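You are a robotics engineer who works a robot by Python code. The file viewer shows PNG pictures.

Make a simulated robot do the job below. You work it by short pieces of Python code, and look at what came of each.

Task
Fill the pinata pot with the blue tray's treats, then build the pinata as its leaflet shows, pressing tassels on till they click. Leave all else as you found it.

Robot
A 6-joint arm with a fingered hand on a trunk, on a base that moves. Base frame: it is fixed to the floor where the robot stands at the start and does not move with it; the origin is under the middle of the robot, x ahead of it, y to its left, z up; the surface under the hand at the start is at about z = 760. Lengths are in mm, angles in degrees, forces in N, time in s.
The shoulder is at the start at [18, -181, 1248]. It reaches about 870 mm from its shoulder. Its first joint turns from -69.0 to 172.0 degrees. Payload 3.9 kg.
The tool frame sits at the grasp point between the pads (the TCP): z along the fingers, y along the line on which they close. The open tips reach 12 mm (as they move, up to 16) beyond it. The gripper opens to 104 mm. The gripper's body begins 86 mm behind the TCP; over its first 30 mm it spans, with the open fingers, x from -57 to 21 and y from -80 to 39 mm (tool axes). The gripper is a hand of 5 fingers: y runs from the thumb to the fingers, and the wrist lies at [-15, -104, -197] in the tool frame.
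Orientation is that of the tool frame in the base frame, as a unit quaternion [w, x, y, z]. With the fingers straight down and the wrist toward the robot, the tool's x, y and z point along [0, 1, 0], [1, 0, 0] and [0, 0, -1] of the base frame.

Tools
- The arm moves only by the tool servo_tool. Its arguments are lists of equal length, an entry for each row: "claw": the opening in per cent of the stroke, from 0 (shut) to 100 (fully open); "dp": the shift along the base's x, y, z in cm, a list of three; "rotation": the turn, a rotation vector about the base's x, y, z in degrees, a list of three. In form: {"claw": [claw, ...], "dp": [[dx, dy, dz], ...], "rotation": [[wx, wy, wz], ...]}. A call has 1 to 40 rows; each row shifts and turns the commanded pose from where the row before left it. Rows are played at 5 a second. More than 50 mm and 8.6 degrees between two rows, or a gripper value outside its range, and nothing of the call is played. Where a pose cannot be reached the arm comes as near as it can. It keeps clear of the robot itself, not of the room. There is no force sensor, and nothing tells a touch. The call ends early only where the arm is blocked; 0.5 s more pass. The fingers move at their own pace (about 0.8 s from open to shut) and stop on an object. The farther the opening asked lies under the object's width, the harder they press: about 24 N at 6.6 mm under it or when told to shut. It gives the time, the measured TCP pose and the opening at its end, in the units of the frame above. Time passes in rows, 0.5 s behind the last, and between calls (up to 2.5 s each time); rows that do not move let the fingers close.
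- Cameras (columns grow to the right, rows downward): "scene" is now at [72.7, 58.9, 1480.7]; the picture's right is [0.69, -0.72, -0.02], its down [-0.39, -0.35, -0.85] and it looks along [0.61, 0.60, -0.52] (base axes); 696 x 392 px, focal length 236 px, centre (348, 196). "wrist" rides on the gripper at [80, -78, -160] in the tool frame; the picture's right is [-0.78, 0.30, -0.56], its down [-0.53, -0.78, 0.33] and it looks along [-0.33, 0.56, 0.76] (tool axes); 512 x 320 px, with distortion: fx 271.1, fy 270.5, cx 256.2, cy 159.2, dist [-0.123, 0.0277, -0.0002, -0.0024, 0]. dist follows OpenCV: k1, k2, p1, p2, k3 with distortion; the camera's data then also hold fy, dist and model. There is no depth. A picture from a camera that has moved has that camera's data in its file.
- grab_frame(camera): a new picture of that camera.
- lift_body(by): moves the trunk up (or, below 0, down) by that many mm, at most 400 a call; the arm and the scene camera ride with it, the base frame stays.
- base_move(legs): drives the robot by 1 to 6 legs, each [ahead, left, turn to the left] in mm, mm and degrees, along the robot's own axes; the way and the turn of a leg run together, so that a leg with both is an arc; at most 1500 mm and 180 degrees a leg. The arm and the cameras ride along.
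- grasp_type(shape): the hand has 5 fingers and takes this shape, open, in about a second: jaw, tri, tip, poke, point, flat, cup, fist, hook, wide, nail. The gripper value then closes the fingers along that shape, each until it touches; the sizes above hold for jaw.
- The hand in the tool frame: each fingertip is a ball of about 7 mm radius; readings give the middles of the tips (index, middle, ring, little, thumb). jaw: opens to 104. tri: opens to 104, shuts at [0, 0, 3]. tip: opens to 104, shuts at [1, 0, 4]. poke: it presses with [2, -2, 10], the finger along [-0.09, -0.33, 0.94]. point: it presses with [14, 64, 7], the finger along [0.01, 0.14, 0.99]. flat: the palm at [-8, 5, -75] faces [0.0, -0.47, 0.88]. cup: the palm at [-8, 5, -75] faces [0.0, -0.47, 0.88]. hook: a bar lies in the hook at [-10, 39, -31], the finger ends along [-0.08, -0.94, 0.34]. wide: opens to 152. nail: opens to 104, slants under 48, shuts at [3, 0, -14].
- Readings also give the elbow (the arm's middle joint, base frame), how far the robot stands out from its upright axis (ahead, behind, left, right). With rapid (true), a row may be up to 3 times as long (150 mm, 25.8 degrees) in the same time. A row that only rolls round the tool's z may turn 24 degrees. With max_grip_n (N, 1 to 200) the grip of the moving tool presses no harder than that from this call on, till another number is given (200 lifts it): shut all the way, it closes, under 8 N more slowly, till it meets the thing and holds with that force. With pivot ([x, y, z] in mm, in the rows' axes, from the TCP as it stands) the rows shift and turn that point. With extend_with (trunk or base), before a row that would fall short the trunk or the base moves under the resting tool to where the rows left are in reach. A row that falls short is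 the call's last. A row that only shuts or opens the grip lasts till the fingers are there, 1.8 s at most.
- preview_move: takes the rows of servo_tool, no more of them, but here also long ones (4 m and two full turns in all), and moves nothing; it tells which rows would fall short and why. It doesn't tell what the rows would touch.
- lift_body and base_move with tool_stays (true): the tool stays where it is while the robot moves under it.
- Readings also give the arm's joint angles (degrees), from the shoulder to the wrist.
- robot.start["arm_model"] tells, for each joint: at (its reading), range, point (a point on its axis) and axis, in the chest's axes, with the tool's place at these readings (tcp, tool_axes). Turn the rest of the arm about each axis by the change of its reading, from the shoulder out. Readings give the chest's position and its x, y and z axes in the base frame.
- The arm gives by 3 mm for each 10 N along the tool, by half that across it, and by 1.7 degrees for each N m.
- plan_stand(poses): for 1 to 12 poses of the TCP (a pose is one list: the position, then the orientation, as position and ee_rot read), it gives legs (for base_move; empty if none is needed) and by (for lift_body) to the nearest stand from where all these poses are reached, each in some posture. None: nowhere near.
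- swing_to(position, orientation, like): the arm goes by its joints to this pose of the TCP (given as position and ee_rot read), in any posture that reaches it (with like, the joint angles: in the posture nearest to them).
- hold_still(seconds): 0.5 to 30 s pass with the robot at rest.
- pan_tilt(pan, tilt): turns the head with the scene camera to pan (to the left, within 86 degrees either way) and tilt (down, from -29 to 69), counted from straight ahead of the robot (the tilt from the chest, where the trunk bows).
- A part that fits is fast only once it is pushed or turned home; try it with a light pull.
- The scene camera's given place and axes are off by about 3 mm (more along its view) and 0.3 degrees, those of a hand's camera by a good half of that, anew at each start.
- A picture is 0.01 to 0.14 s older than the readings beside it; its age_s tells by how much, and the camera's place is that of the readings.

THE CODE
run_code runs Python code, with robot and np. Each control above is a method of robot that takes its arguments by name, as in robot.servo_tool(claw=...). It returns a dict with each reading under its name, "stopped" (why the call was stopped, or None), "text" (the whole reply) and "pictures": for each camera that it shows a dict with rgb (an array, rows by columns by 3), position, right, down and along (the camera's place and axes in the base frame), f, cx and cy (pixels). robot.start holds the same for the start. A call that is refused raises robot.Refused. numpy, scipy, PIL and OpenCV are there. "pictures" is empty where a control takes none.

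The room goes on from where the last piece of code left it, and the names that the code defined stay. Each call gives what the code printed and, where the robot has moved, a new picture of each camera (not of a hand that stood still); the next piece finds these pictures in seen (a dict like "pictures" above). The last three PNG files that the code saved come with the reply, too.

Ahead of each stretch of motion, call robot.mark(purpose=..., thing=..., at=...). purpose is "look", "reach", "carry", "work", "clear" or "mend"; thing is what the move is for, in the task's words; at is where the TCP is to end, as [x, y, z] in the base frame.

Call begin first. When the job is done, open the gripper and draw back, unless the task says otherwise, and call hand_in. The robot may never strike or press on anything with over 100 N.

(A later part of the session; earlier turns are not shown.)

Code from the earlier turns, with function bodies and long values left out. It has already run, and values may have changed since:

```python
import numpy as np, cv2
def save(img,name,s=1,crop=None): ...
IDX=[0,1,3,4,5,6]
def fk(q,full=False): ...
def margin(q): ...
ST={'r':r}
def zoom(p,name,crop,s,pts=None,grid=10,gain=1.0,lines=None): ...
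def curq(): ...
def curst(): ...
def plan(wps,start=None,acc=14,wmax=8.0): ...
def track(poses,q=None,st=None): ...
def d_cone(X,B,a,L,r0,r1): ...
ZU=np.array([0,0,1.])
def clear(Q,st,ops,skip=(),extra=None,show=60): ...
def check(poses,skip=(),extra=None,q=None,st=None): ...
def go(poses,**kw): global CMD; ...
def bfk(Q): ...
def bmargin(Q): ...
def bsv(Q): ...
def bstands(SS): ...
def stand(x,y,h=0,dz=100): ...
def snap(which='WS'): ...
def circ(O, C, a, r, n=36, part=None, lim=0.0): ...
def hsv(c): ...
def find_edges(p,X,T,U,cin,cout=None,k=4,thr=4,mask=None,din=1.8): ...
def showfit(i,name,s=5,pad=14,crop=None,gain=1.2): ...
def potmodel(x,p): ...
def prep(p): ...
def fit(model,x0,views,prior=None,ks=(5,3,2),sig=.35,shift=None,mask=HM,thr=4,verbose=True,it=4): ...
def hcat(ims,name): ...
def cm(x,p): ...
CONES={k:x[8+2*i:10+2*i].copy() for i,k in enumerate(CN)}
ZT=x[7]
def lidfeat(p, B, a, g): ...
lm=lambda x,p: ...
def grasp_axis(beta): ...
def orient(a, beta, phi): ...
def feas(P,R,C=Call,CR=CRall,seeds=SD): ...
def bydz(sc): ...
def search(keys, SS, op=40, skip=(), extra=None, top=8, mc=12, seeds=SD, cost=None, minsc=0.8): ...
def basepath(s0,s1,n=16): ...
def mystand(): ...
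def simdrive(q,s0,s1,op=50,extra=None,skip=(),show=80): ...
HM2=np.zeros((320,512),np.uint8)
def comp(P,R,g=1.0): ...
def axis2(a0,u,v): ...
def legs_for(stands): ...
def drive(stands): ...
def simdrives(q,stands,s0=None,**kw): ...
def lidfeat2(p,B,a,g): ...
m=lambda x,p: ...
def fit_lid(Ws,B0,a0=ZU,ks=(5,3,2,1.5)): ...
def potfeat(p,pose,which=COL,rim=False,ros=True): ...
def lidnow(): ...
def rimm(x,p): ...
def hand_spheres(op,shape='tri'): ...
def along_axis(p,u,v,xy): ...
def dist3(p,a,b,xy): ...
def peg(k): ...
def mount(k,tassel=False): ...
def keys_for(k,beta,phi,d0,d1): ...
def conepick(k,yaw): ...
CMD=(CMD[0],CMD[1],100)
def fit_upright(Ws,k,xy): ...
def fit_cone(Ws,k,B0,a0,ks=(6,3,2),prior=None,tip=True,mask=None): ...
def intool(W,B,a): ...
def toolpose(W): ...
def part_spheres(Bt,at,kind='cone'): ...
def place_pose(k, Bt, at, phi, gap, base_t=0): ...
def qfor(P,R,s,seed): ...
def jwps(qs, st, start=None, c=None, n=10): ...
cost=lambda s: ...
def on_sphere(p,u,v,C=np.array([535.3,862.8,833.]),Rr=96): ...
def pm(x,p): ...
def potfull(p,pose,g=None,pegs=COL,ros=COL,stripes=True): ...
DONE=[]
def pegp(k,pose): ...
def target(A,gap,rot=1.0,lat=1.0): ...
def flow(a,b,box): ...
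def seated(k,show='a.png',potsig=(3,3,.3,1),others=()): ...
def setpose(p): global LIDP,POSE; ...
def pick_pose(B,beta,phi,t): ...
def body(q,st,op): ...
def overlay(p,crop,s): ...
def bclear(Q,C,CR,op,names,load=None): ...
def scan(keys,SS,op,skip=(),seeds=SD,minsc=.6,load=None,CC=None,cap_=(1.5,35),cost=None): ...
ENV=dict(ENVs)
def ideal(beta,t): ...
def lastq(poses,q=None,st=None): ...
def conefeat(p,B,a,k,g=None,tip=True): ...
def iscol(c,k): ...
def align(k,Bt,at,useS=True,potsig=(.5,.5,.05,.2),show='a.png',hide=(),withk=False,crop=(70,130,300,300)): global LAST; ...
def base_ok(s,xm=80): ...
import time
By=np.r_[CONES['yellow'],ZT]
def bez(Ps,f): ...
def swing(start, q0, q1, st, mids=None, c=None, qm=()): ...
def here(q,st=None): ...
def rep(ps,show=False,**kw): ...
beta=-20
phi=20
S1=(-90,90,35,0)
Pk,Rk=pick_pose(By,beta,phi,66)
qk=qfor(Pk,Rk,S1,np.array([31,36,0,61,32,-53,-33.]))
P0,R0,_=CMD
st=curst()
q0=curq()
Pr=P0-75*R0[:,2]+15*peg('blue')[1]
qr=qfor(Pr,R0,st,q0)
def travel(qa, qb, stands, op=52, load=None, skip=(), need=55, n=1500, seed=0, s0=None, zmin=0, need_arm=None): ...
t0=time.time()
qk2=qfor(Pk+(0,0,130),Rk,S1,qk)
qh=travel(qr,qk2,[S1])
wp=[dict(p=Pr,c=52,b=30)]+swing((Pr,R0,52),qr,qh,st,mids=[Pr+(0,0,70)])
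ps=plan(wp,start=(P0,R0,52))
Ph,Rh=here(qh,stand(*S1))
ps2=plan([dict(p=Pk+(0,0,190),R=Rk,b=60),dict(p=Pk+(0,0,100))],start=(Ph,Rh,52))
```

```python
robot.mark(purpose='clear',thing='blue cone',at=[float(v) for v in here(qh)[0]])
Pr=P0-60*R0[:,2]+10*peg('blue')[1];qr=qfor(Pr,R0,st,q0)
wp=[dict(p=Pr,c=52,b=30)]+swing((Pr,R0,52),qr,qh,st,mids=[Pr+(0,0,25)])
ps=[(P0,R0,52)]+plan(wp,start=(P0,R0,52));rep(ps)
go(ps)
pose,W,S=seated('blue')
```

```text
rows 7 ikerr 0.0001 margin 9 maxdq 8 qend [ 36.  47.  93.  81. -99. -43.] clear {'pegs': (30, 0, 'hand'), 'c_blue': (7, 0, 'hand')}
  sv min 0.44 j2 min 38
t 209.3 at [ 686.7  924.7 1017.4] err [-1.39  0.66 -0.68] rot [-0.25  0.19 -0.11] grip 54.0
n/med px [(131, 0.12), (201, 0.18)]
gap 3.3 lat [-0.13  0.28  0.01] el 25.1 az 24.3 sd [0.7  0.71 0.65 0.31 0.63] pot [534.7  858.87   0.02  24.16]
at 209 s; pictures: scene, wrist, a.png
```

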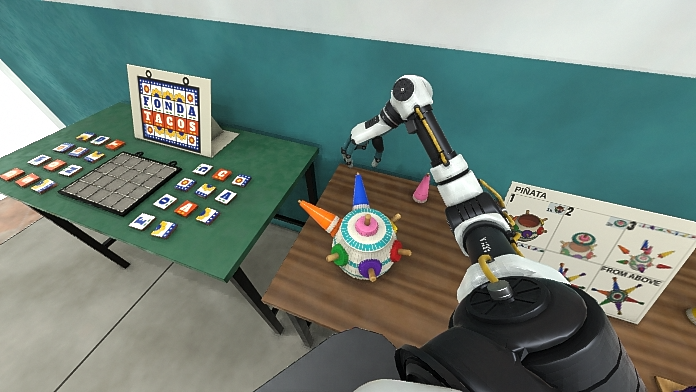

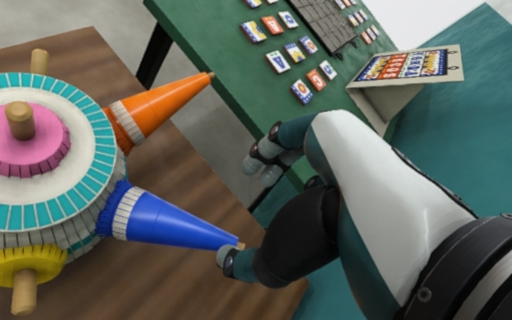

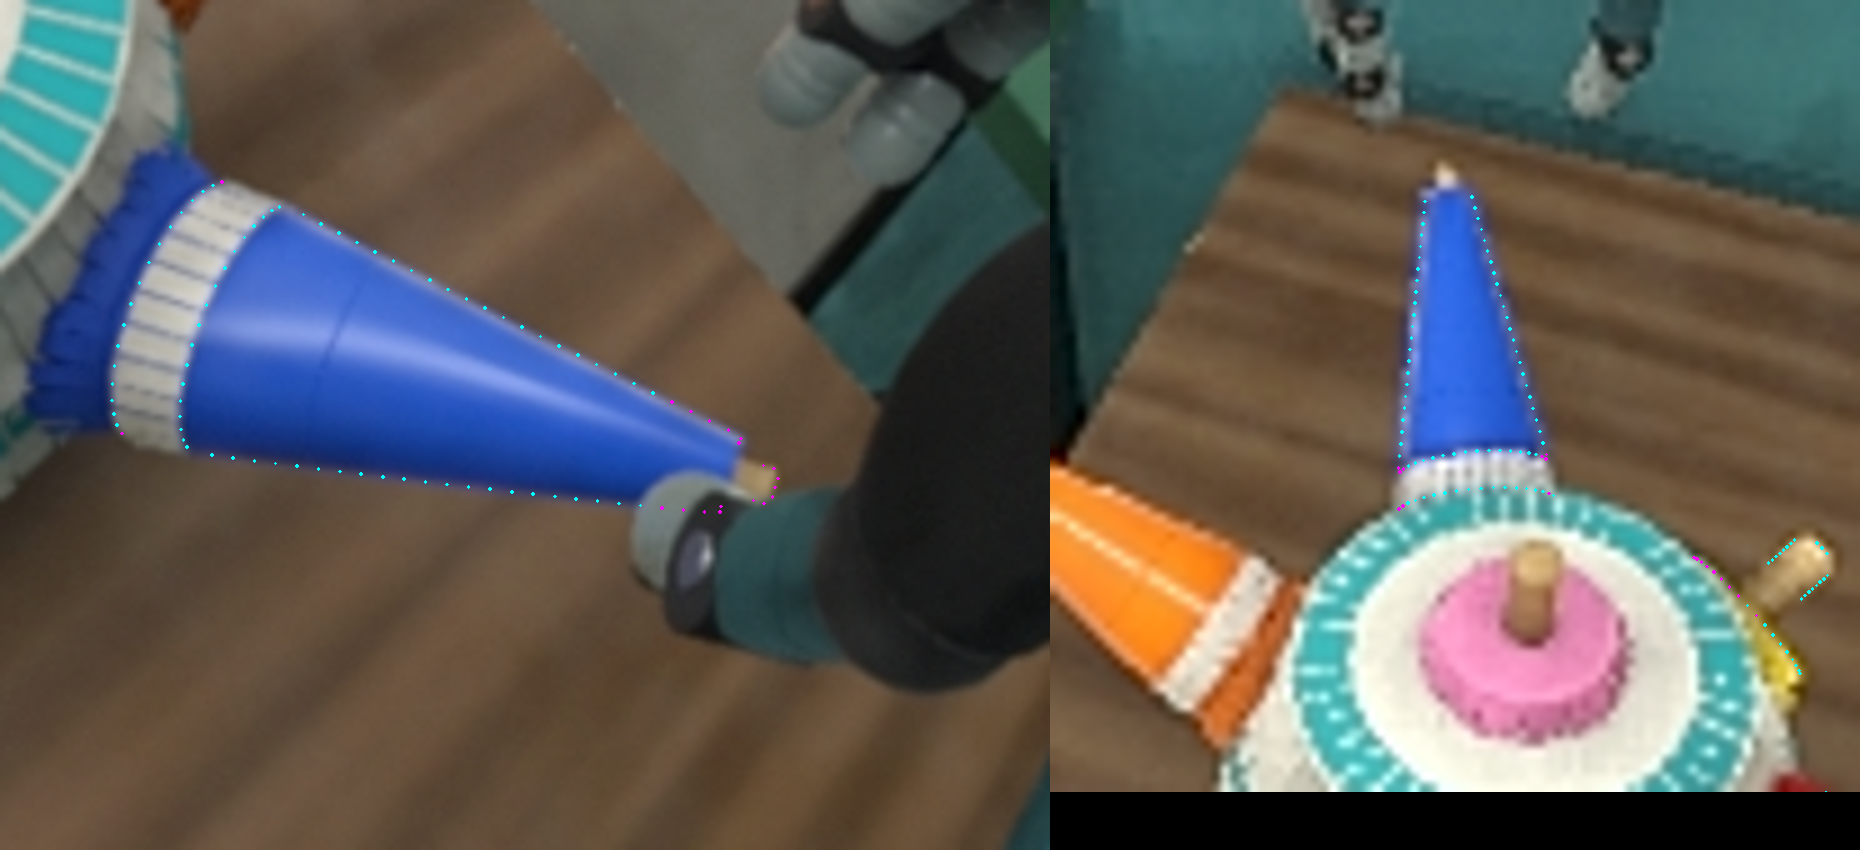

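```python
DONE.append('blue');setpose(pose)
robot.mark(purpose='reach',thing='yellow cone',at=[float(v) for v in Pk])
drive([S1[:3]])
W1,S=snap()
ps=plan([dict(p=Pk-190*Rk[:,2]*0+(0,0,175),R=Rk,b=70),dict(p=Pk+(0,0,85))]);rep(ps)
go(ps)
W2,S2=snap()
B=fit_upright([W1,W2],'yellow',CONES['yellow']);print(B)
hcat([showfit(0,None,4),showfit(1,None,4)],'a.png');save(W1['rgb'],'w1.png',2)
```

```text
base [-81.8, 89.5, 35.3] tcp [535.9, 65.5, 1018.0] t 214.2 grip 54.0
rows 11 ikerr 0.0001 margin 17 maxdq 9 qend [ 21.  47.  84.  37. -64. -20.] clear {'c_yellow': (27, 10, 'hand')}
  sv min 0.40 j2 min 47
t 216.8 at [668.1 -69.  915. ] err [0.39 0.99 0.41] rot [-0.1   0.05  0.15] grip 54.0
n/med px [(0, None), (94, 0.12)]
[668.4  -72.03 761.49]
Traceback (most recent call last):
  File "code132", line 9, in <module>
    hcat([showfit(0,None,4),showfit(1,None,4)],'a.png');save(W1['rgb'],'w1.png',2)
          ~~~~~~~^^^^^^^^^^
  File "code46", line 72, in showfit
    if crop is None: crop=np.r_[uv[ins].min(0)-pad,uv[ins].max(0)+pad]
                                ~~~~~~~~~~~^^^
ValueError: zero-size array to reduction operation minimum which has no identity
at 217 s; pictures: scene, wrist
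```

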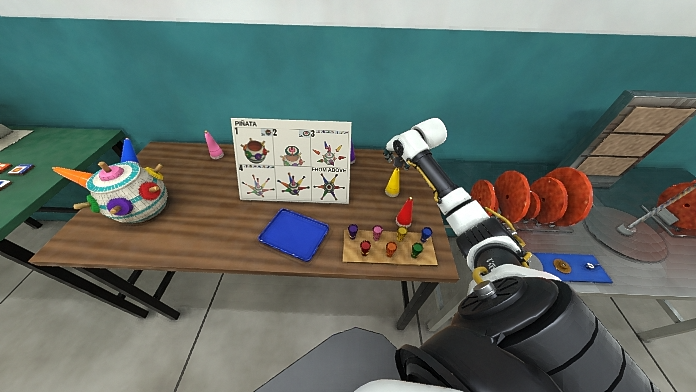

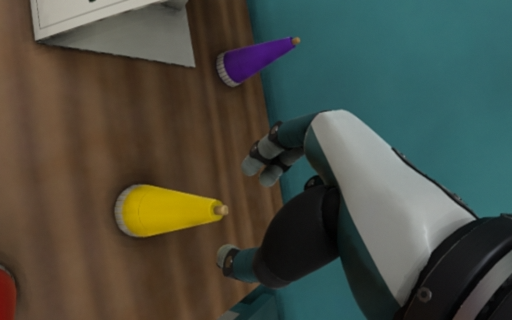

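```python
By=B.copy();By[2]=ZT;CONES['yellow']=By[:2]
Bpu=fit_upright([W2],'purple',CONES['purple']);print('purple',Bpu)
Pk,Rk=pick_pose(By,beta,phi,66)
ps=plan([dict(p=Pk,R=Rk,v=25)]);rep(ps);go(ps)
W,S=snap()
B=fit_upright([W],'yellow',By[:2]);print(B,intool(W,B,ZU));showfit(0,'a.png',4,crop=(100,100,340,320))
```

```text
n/med px [(95, 0.2)]
purple [858.94 108.11 760.68]
rows 5 ikerr 0.0000 margin 52 maxdq 3 qend [ 20.  40.  73.  34. -53. -26.] clear {'table': (55, 4, 'hand'), 'c_yellow': (-7, 4, 'hand')}
  sv min 0.50 j2 min 40
t 218.3 at [667.5 -70.1 828.5] err [-0.18  1.2  -1.09] rot [-0.1   0.05  0.15] grip 54.0
n/med px [(50, 0.25)]
[665.33 -69.3  761.41] (array([23.57,  0.51, 63.58]), array([-0.34, -0.  , -0.94]))
at 218 s; pictures: scene, wrist, a.png
```

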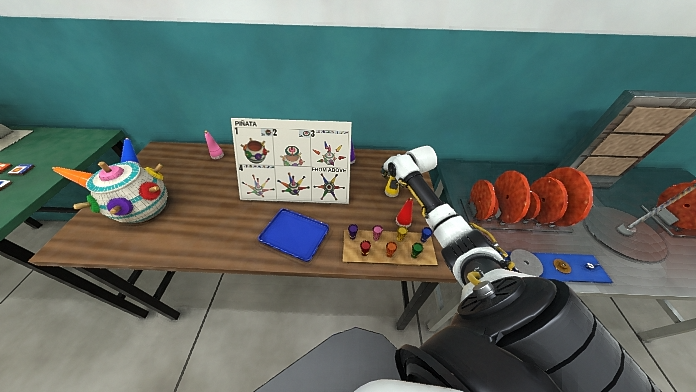

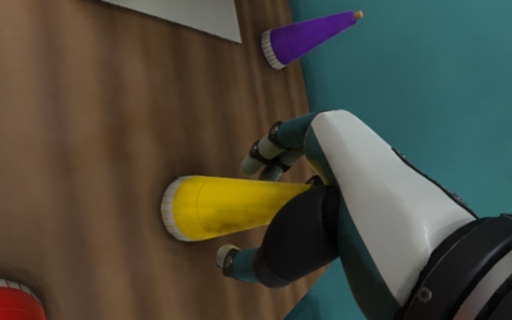

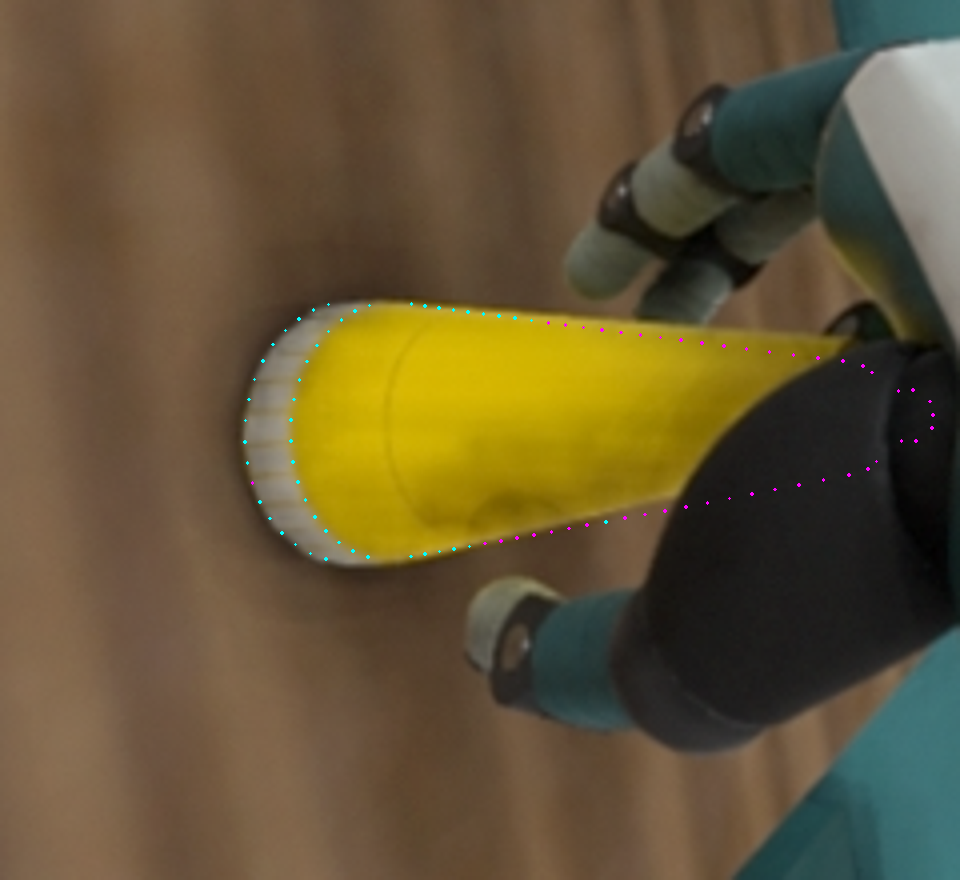

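```python
W['mask']=HM2
B,a,sd=fit_cone([W],'yellow',B,ZU,tip=False,mask=HM2,ks=(8,6,3,2))
print(B,a.round(3).tolist(),sd,intool(W,B,a));Bq,aq=intool(W,B,a);print('tip in tool',Bq+119*aq,Bq+128*aq, 'grasp',Bq+66*aq)
showfit(0,'a.png',4,crop=(100,100,340,320));print(ST['r']['fingertips'])
zoom(S,'s.png',(370,140,430,210),12)
```

```text
n/med px [(52, 0.14)]
[664.64 -69.92 763.03] [-0.013, 0.041, 0.999] [0.48 0.18 0.72 0.31 0.91] (array([23.05, -0.43, 62.05]), array([-0.3 ,  0.01, -0.95]))
tip in tool [-13.17   1.33 -51.29] [-15.91   1.47 -59.86] grasp [ 2.96  0.55 -0.81]
[[9.0, 33.8, 3.8], [-8.5, 33.9, 2.4], [-25.0, -7.3, -54.4], [-37.3, -8.0, -62.0], [0.4, -35.2, 2.9]]
at 218 s; pictures: a.png, s.png
```

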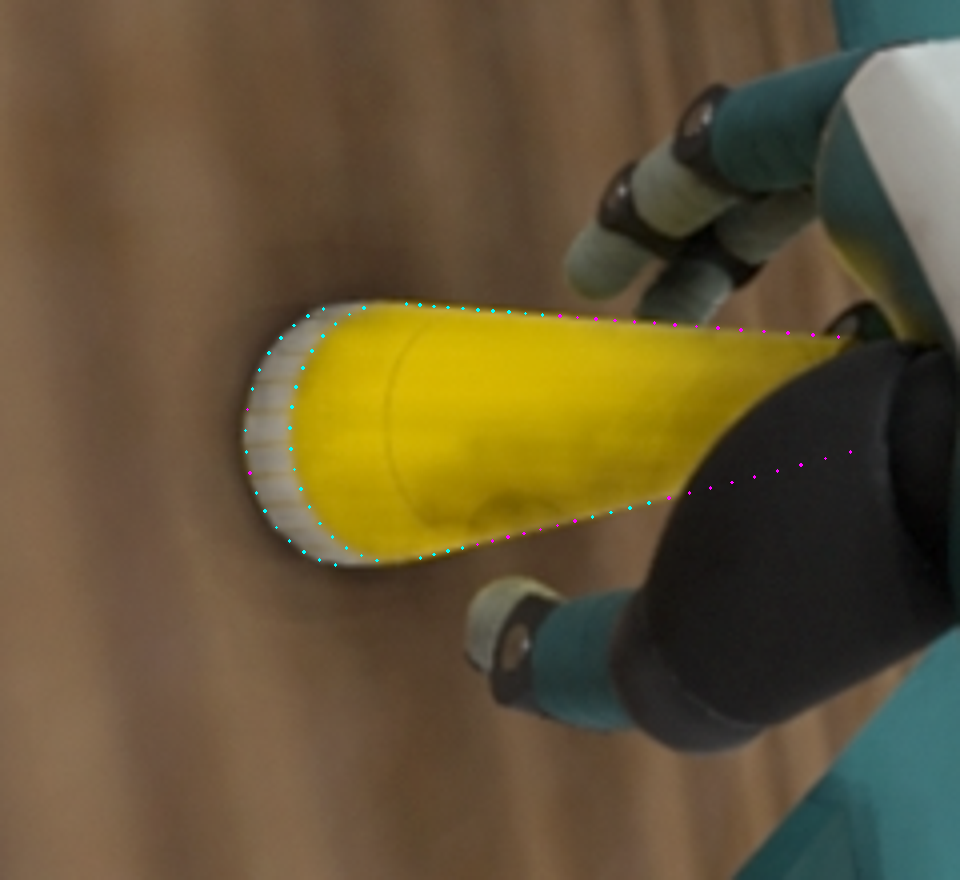

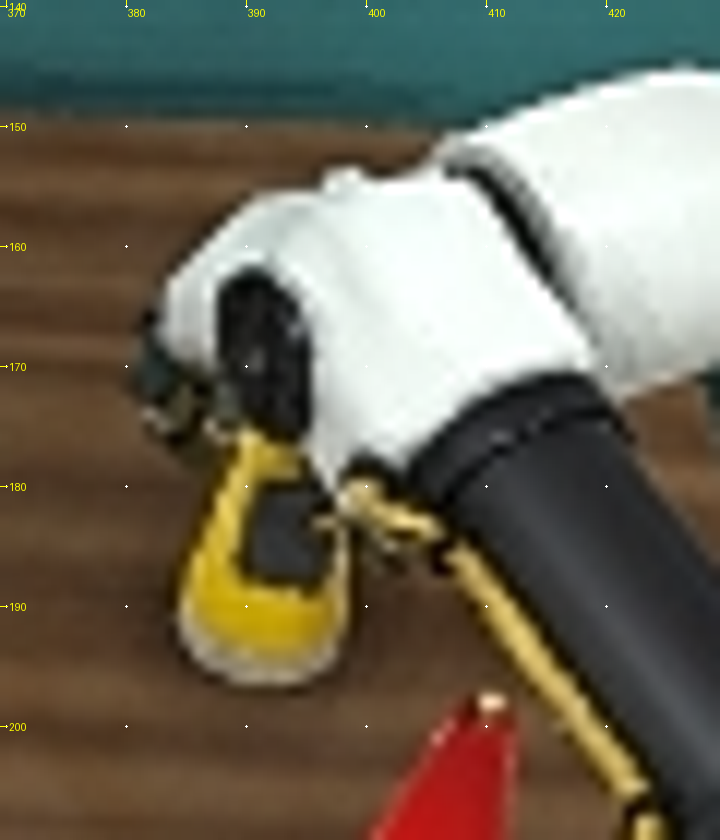

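```python
beta=-6
By=np.r_[B[0]+.3,B[1]-.3,ZT];CONES['yellow']=By[:2]
ENV['c_yellow']=(lambda Bc:(lambda X:d_cone(X,Bc,ZU,129,29,6)))(By.copy())
Bi,ai=ideal(beta,66)
for ph in (20,30,40):
    keys=[place_pose('yellow',Bi,ai,ph,g) for g in (55,2)]
    print(ph,scan(keys,[(x,y,h,0) for x in (0,30,60) for y in range(450,751,25) for h in (30,40,50,60)],52,skip=('tassels',))[:2])
Pk,Rk=pick_pose(By,beta,phi,66)
robot.mark(purpose='mend',thing='yellow cone',at=[float(v) for v in Pk])
ps=plan([dict(p=Pk,R=Rk,v=25)]);rep(ps);print(clear([track(ps)[0][-1]],curst(),54));go(ps)
W,S=snap()
B,a,sd=fit_cone([W],'yellow',By,ZU,tip=False,mask=HM2,ks=(8,6,3,2))
Bq,aq=intool(W,B,a);print(B,a.round(3).tolist(),'tip in tool',Bq+119*aq, 'grasp',Bq+66*aq)
showfit(0,'a.png',4,crop=(100,100,340,320))
```

```text
20 [(0.9, 1.36, 36, 'pegs', (60, 575, 60, 0), [29, 52, 68, 77, -95, 60]), (0.9, 1.36, 36, 'pegs', (60, 600, 60, 0), [23, 57, 70, 83, -92, 59])]
30 [(0.99, 1.48, 36, 'pegs', (60, 550, 60, 0), [29, 51, 68, 79, -89, 52]), (0.98, 1.47, 36, 'pegs', (60, 525, 60, 0), [34, 47, 65, 73, -90, 52])]
40 [(1.0, 1.54, 36, 'pegs', (60, 525, 60, 0), [29, 49, 68, 80, -83, 44]), (1.0, 1.52, 36, 'pegs', (60, 500, 60, 0), [34, 45, 64, 75, -85, 44])]
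rows 7 ikerr 0.0001 margin 57 maxdq 3 qend [ 23.  40.  69.  36. -58.  -8.] clear {'table': (55, 0, 'hand'), 'c_yellow': (-4, 0, 'hand')}
  sv min 0.47 j2 min 40
{'table': (57, 0, 'hand'), 'c_yellow': (6, 0, 'hand')}
t 220.6 at [664.9 -68.8 829. ] err [ 0.11  1.14 -0.75] rot [-0.48 -0.14 -0.13] grip 54.0
n/med px [(48, 0.1)]
[665.84 -69.35 761.99] [0.006, -0.005, 1.0] tip in tool [ -7.71   0.53 -51.09] grasp [-1.56  0.48  1.55]
at 221 s; pictures: scene, wrist, a.png
```

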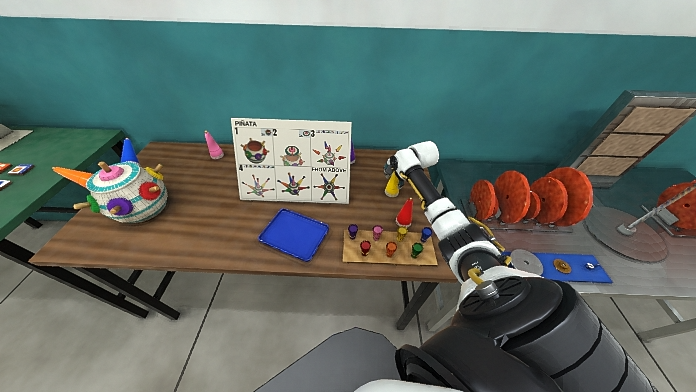

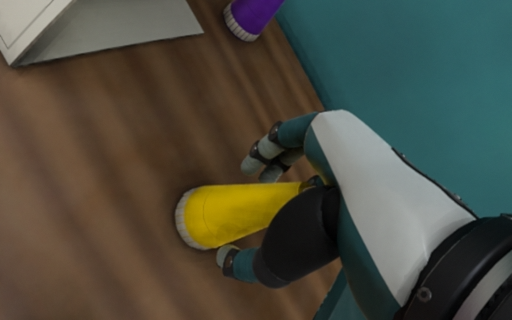

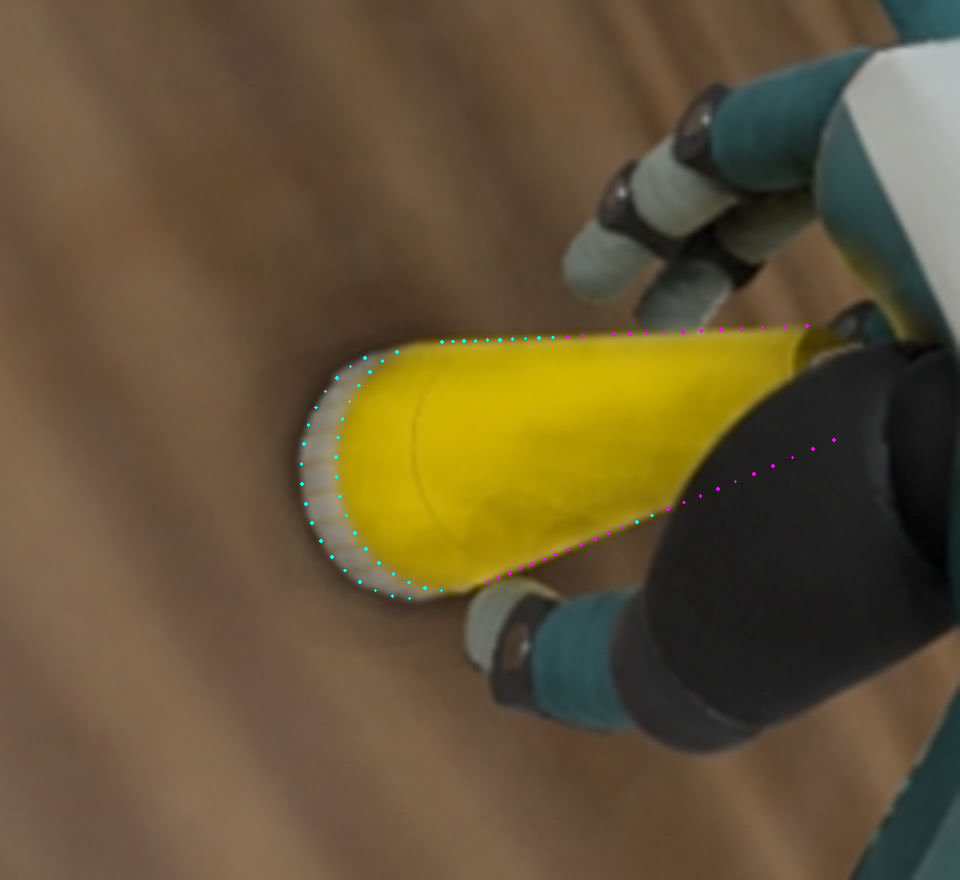

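```python
Bt,at=intool(W,B,ZU)
S1=(55,550,55,0);phi=35
robot.mark(purpose='carry',thing='yellow cone onto the yellow peg',at=[float(v) for v in place_pose('yellow',Bt,at,phi,2)[0]])
def grab(lift=35,f=12):
    P,R,_=CMD
    go([(P,R,0),(P,R,0)]+plan([dict(p=P+(0,0,lift),v=14)],start=(P,R,0)),max_grip_n=f)
    print(ST['r']['fingertips'])
def inhand(k,Bt,at,show='a.png'):
    W=snap('W');P,R=toolpose(W)
    B,a,sd=fit_cone([W],k,P+R@Bt,R@at,tip=False,ks=(8,6,3,2),prior=lambda B_,a_:np.r_[R.T@(B_-P-R@Bt)/[4,4,2],np.degrees(np.cross(a_,R@at))/4])
    b,c=intool(W,B,a);print('in tool',b,c.round(3).tolist(),'world axis',a.round(3).tolist(),'sd',sd)
    if show: showfit(0,show,4,crop=(100,100,340,320))
    return b,c
grab();ENV.pop('c_yellow')
Bt,at=inhand('yellow',Bt,at)
```

```text
t 223.2 at [664.3 -68.6 865.2] err [-0.49  1.34  0.45] rot [ 0.25 -0.04 -0.11] grip 29.9
[[8.5, 19.9, 4.2], [-7.6, 21.2, 4.6], [-25.0, -7.2, -63.9], [-35.6, -7.5, -70.2], [-0.3, -23.9, 2.6]]
n/med px [(60, 0.15)]
in tool [ 4.73 -2.85 66.82] [-0.108, 0.007, -0.994] world axis [0.006, -0.002, 1.0] sd [0.46 0.22 1.15 0.43 0.82]
at 223 s; pictures: scene, wrist, a.png
```

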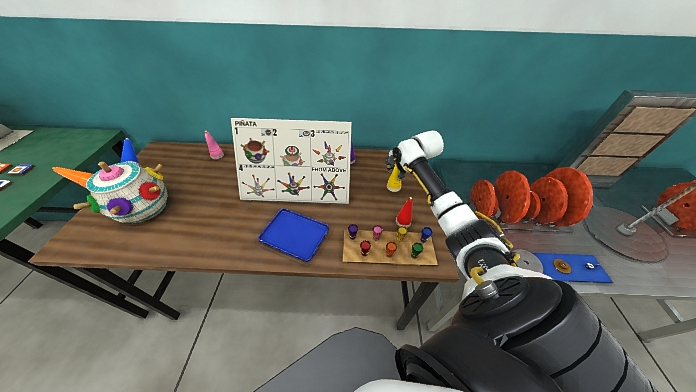

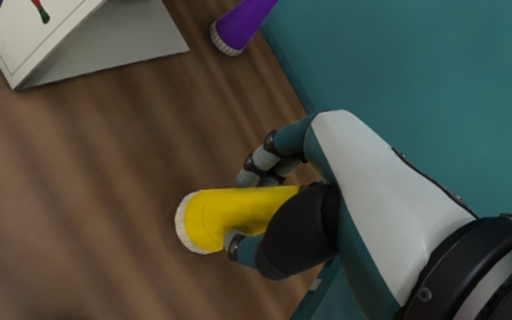

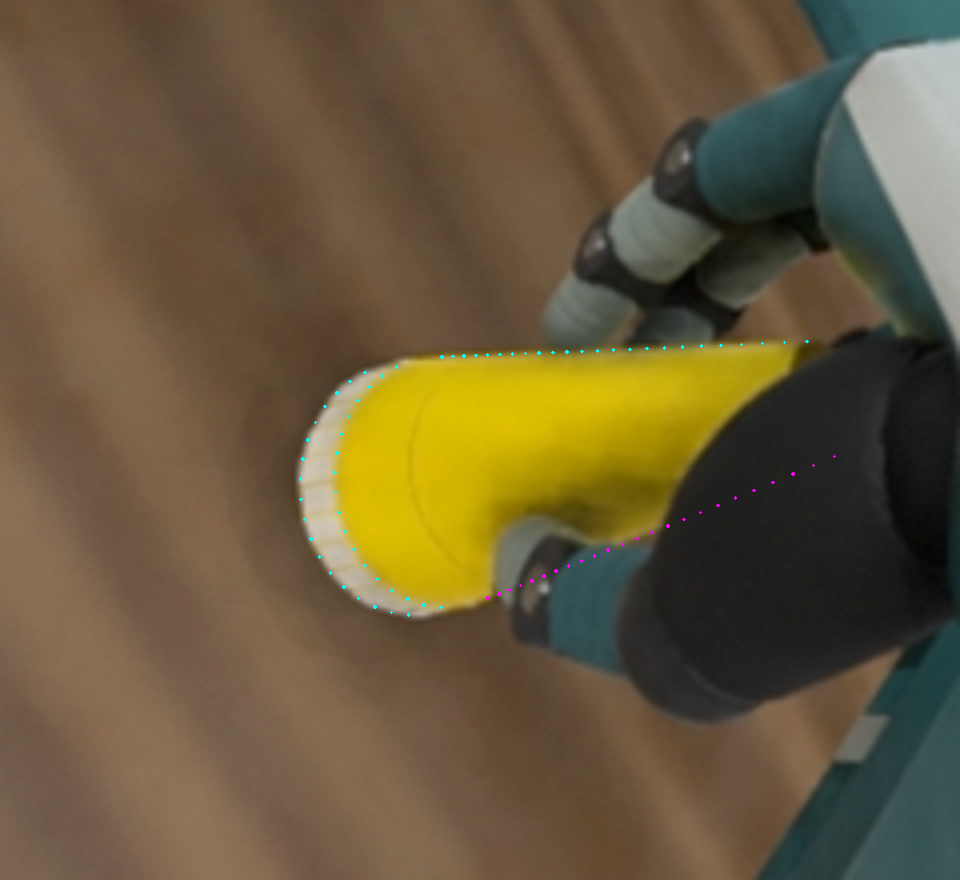

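```python
LD=part_spheres(Bt,at);st=curst();q0=curq()
S1=(55,575,55,0);phi=32
Pp,Rp=place_pose('yellow',Bt,at,phi,52)
qp=qfor(Pp,Rp,S1,np.array([29,51,0,68,79,-89,52.]));print(qp[IDX].round(),qfor(*place_pose('yellow',Bt,at,phi,2),S1,qp)[IDX].round(),Pp)
for stands in ([S1],[(-60,480,55,0),S1]):
    qh=travel(q0,qp,stands,op=35,load=LD)
    simdrives(qh,stands,op=35,extra=LD)
    ps=plan(swing(CMD,q0,qh,st,mids=[CMD[0]+(0,0,100)]));rep(ps,extra=LD)
    Ph,Rh=here(qh,stand(*S1))
    ps2=plan(swing((Ph,Rh,0),qh,qp,stand(*S1),mids=[Pp+(10,-5,50)]),start=(Ph,Rh,0));rep(ps2,q=qh,st=stand(*S1),extra=LD)
```

```text
[ 35.  45.  65.  73. -92.  47.] [ 28.  42.  75.  71. -89.  53.] [703.41 741.29 923.73]
travel [  37.   57.   95.   75. -100.   44.] cost 732 clear 55 sv 0.37 here [ 560.   18. 1086.] there [ 683.  724. 1086.]
drive {'leaflet': (55, 'hand')} maxx 55 legs 510 tcp end [ 682.82  723.81 1086.11]
rows 10 ikerr 0.0001 margin 15 maxdq 8 qend [  37.   57.   95.   75. -100.   44.] clear {'table': (28, 0, 'load')}
  sv min 0.37 j2 min 44
rows 8 ikerr 0.0001 margin 16 maxdq 7 qend [ 35.  45.  65.  73. -92.  47.] clear {'leaflet': (59, 7, 'arm'), 'pot': (42, 7, 'load'), 'pegs': (3, 7, 'load')}
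  sv min 0.38 j2 min 45
travel [ 26.  49.  97.  58. -98.  19.] cost 550 clear 55 sv 0.42 here [547.   7. 972.] there [675. 709. 972.]
drive {'leaflet': (58, 'hand')} maxx -52 legs 510 tcp end [560.2  614.04 972.21]
drive {'pegs': (55, 'load')} maxx 55 legs 546 tcp end [675.2  709.04 972.21]
rows 8 ikerr 0.0001 margin 17 maxdq 8 qend [ 26.  49.  97.  58. -98.  19.] clear {'table': (31, 0, 'load')}
  sv min 0.42 j2 min 44
rows 11 ikerr 0.0002 margin 16 maxdq 5 qend [ 35.  45.  65.  73. -92.  47.] clear {'leaflet': (59, 10, 'arm'), 'pot': (42, 10, 'load'), 'pegs': (3, 10, 'load')}
  sv min 0.38 j2 min 45
at 223 s; pictures: none, as the robot has not moved
```

```python
go(ps)
drive([s[:3] for s in stands])
st=curst();q0=curq();qp=qfor(Pp,Rp,st,qp)
ap=peg('yellow')[1]
ps=plan(swing(CMD,q0,qp,st,mids=[Pp+25*ap+(0,0,20)]));ps[-1]=(Pp,Rp,0);rep(ps,extra=LD);go(ps)
A=align('yellow',Bt,at,potsig=(1,1,.2,.4),withk=True,crop=(100,150,330,320))
```

```text
t 225.3 at [544.6  12.  971.3] err [ 0.78  0.48 -0.25] rot [ 0.15  0.21 -0.14] grip 27.7
base [49.4, 574.4, 54.9] tcp [673.0, 709.4, 971.6] t 229.6 grip 28.5
rows 10 ikerr 0.0001 margin 17 maxdq 6 qend [ 35.  45.  64.  72. -92.  47.] clear {'leaflet': (58, 9, 'arm'), 'pot': (42, 9, 'load'), 'pegs': (3, 9, 'load')}
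  sv min 0.37 j2 min 45
t 232.0 at [704.1 741.5 923.2] err [ 0.69  0.21 -0.53] rot [-0.01  0.18  0.02] grip 28.5
n/med px [(112, 0.17), (197, 0.18)]
gap 49.9 lat [-0.31 -2.38 -2.48] |3.5| tilt [ 0.94 -0.05 -1.7 ] sd [0.62 0.59 0.42 0.18 0.67] pot [534.86 858.59   0.01  24.06] in tool [ 3.3  -3.69 67.96] [-0.082, 0.018, -0.997]
at 232 s; pictures: scene, wrist, a.png
```

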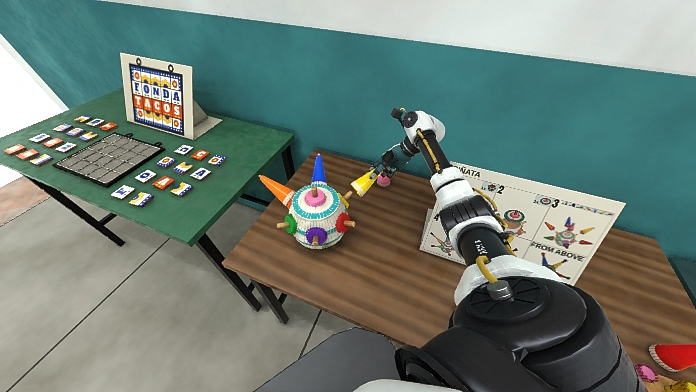

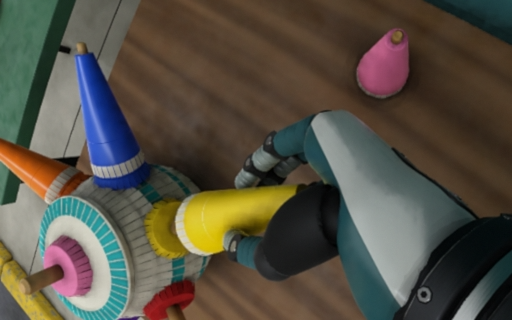

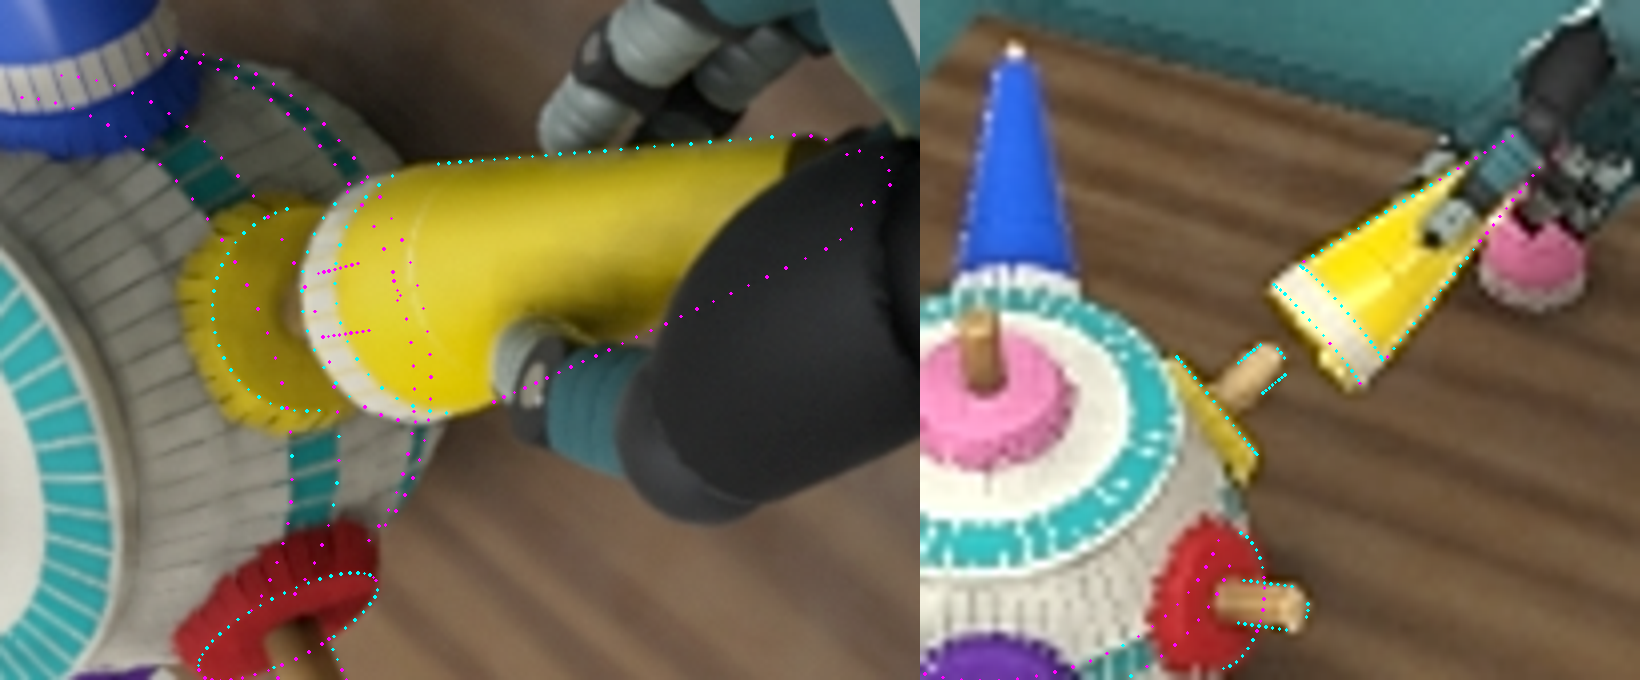

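```python
def half(k,A,g0=40,g1=20,rot=.8,**kw):
    global Bt,at
    Bt,at=A['Bt'],A['at']
    robot.mark(purpose='work',thing='%s cone onto its peg'%k,at=[float(v) for v in target(A,2,rot)[0]])
    P1,R1=target(A,g0,rot);P2,R2=target(A,g1,rot)
    ps=plan([dict(p=P1,R=R1,v=8,b=2),dict(p=P2,R=R2,v=6)]);check(ps,skip=('c_'+k,));go(ps)
    return align(k,Bt,at,**kw)
def home(k,A,g=1.3,**kw):
    global Bt,at
    Bt,at=A['Bt'],A['at'];P2,R2=target(A,g,.4,.5)
    go(plan([dict(p=P2,R=R2,v=6)]))
    return align(k,Bt,at,potsig=(2,2,.1,.5),**kw)
A=half('yellow',A,crop=(100,150,330,320))
```

```text
rows 5 ikerr 0.0000 margin 24 maxdq 2 qend [ 30.  44.  72.  73. -88.  52.] clear {'leaflet': (54, 1, 'arm'), 'pegs': (44, 4, 'hand')}
t 233.2 at [680.7 756.9 912.8] err [-0.22 -1.11 -0.48] rot [0.01 0.23 0.07] grip 28.5
n/med px [(104, 0.17), (172, 0.2)]
gap 21.0 lat [-0.54 -0.16  0.74] |0.9| tilt [ 0.49  0.22 -0.59] sd [0.51 0.49 0.4  0.16 0.67] pot [534.4  858.99   0.    23.99] in tool [ 3.32 -3.79 67.41] [-0.076, 0.014, -0.997]
at 233 s; pictures: scene, wrist, a.png
```

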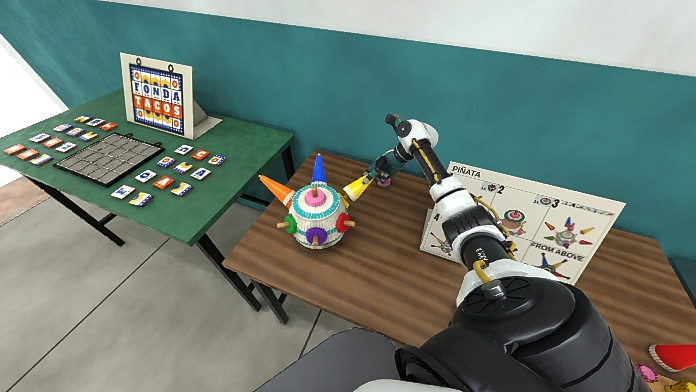

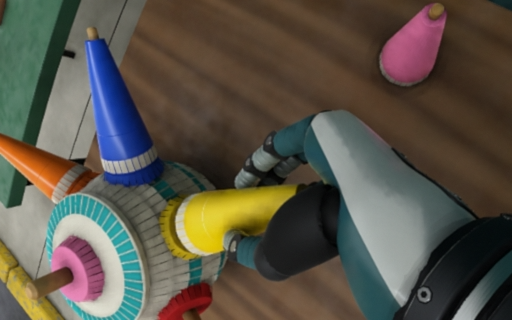

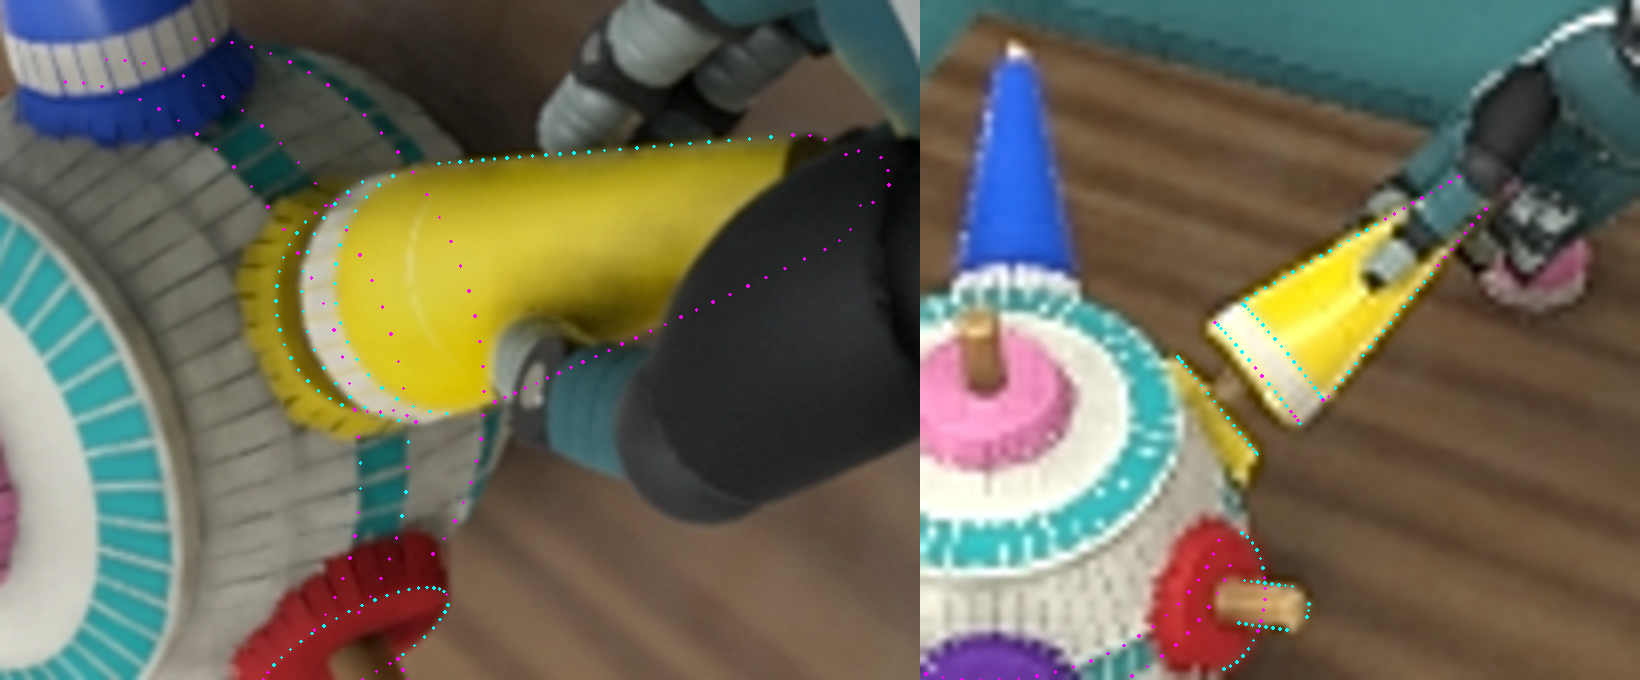

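```python
A=home('yellow',A,crop=(100,150,330,320))
mount('yellow')
Br=np.r_[CONES['red'],ZT]
beta=0;Bi,ai=ideal(beta,66)
SSp=[(x,y,h,0) for x in range(-320,61,40) for y in range(300,1001,50) for h in range(-10,91,10)];SSp=[s for s in SSp if base_ok(s)];CCp=bstands(SSp)
SSr=[(x,y,h,0) for x in range(-280,61,40) for y in range(-200,451,50) for h in range(-10,71,10)];SSr=[s for s in SSr if base_ok(s)];CCr=bstands(SSr)
for phi in (-20,0,20,40,60,80):
    keys=[place_pose('red',Bi,ai,phi,g) for g in (55,2)]
    o=scan(keys,SSp,52,skip=('tassels',),CC=CCp,cost=lambda s:.0002*abs(s[1]-400))
    if o and o[0][0]>.5: print('place',beta,phi,o[:3])
for phi in (-30,0,30,60):
    P,R=pick_pose(Br,beta,phi,66)
    o=scan([(P,R),(P+(0,0,100),R)],SSr,52,skip=('c_red',),CC=CCr,cost=lambda s:.0002*abs(s[1]-400)+.002*abs(s[2]-50))
    if o and o[0][0]>.5: print('pick',beta,phi,o[:3])
```

```text
t 234.4 at [667.4 766.  905.8] err [ 0.78 -2.3   1.33] rot [-0.22 -0.04 -0.21] grip 28.3
n/med px [(89, 0.18), (175, 0.23)]
gap 2.8 lat [-0.11 -0.28 -0.16] |0.3| tilt [0.03 0.1  0.07] sd [0.7  0.68 0.41 0.16 0.67] pot [534.46 859.59   0.01  23.99] in tool [ 3.06 -3.69 68.08] [-0.083, 0.021, -0.996]
place 0 -20 [(0.93, 1.45, 37, 'pegs', (-200, 600, 50, 0), [24, 55, 73, 81, -91, 148]), (0.88, 1.37, 37, 'pegs', (-200, 550, 50, 0), [32, 47, 71, 72, -95, 150]), (0.82, 1.33, 37, 'pegs', (-120, 700, 40, 0), [7, 65, 92, 94, -83, 151])]
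place 0 0 [(1.0, 1.6, 37, 'pegs', (-200, 400, 60, 0), [30, 42, 77, 54, -84, 148]), (1.0, 1.54, 37, 'pegs', (-160, 400, 50, 0), [37, 24, 78, 39, -92, 145]), (0.99, 1.5, 37, 'pegs', (-160, 350, 50, 0), [44, 18, 69, 32, -90, 142])]
place 0 20 [(1.0, 1.6, 37, 'pegs', (-240, 400, 60, 0), [31, 41, 72, 43, -74, 131]), (1.0, 2.07, 37, 'pegs', (-200, 400, 60, 0), [23, 42, 85, 43, -75, 139]), (1.0, 1.83, 37, 'pegs', (-200, 400, 50, 0), [38, 24, 74, 30, -80, 127])]
place 0 40 [(1.0, 1.6, 37, 'pegs', (-40, 400, 60, 0), [-1, 30, 120, 14, -76, 143]), (1.0, 1.6, 37, 'pegs', (-240, 400, 50, 0), [38, 24, 68, 25, -65, 110]), (1.0, 1.96, 37, 'pegs', (-240, 400, 60, 0), [23, 41, 79, 35, -62, 122])]
place 0 60 [(1.0, 1.56, 37, 'pegs', (-280, 400, 60, 0), [25, 39, 69, 32, -45, 103]), (1.0, 1.7, 37, 'pegs', (-40, 400, 60, 0), [-6, 26, 119, 1, -62, 130]), (1.0, 2.0, 37, 'pegs', (-240, 400, 60, 0), [17, 40, 81, 27, -47, 113])]
place 0 80 [(1.0, 1.63, 37, 'pegs', (0, 400, 60, 0), [-12, 17, 120, -15, -47, 116]), (1.0, 1.73, 37, 'pegs', (-80, 400, 50, 0), [6, 13, 105, 0, -46, 96]), (1.0, 1.74, 37, 'pegs', (-80, 400, 60, 0), [-7, 31, 109, -7, -42, 123])]
pick 0 -30 [(0.74, 1.3, 27, 't_yellow', (-200, 300, 30, 0), [19, 48, 58, 20, -57, 45]), (0.74, 1.23, 27, 't_yellow', (-120, 400, 20, 0), [15, 50, 63, 27, -54, 37]), (0.73, 1.34, 27, 't_yellow', (-280, 50, 50, 0), [20, 47, 58, 11, -67, 66])]
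pick 0 0 [(0.73, 1.21, 28, 't_yellow', (-160, 350, 20, 0), [29, 47, 52, 45, -53, -8]), (0.73, 1.2, 28, 't_yellow', (-200, 250, 30, 0), [15, 51, 64, 41, -51, 13]), (0.73, 1.26, 28, 't_yellow', (-120, 300, 20, 0), [10, 50, 77, 42, -53, 12])]
pick 0 30 [(0.91, 1.59, 39, 't_blue', (-200, 150, 30, 0), [23, 46, 65, 54, -58, -21]), (0.91, 1.5, 39, 't_blue', (-240, 50, 40, 0), [20, 48, 66, 50, -55, -9]), (0.9, 1.49, 39, 't_blue', (-120, 250, 20, 0), [17, 49, 73, 62, -60, -26])]
pick 0 60 [(0.9, 1.63, 43, 't_blue', (-160, 100, 30, 0), [24, 46, 68, 69, -71, -49]), (0.9, 1.53, 43, 't_blue', (-80, 200, 20, 0), [17, 49, 76, 76, -73, -54]), (0.9, 1.56, 43, 't_blue', (-200, 0, 40, 0), [22, 47, 67, 67, -65, -41])]
at 234 s; pictures: scene, wrist, a.png
```

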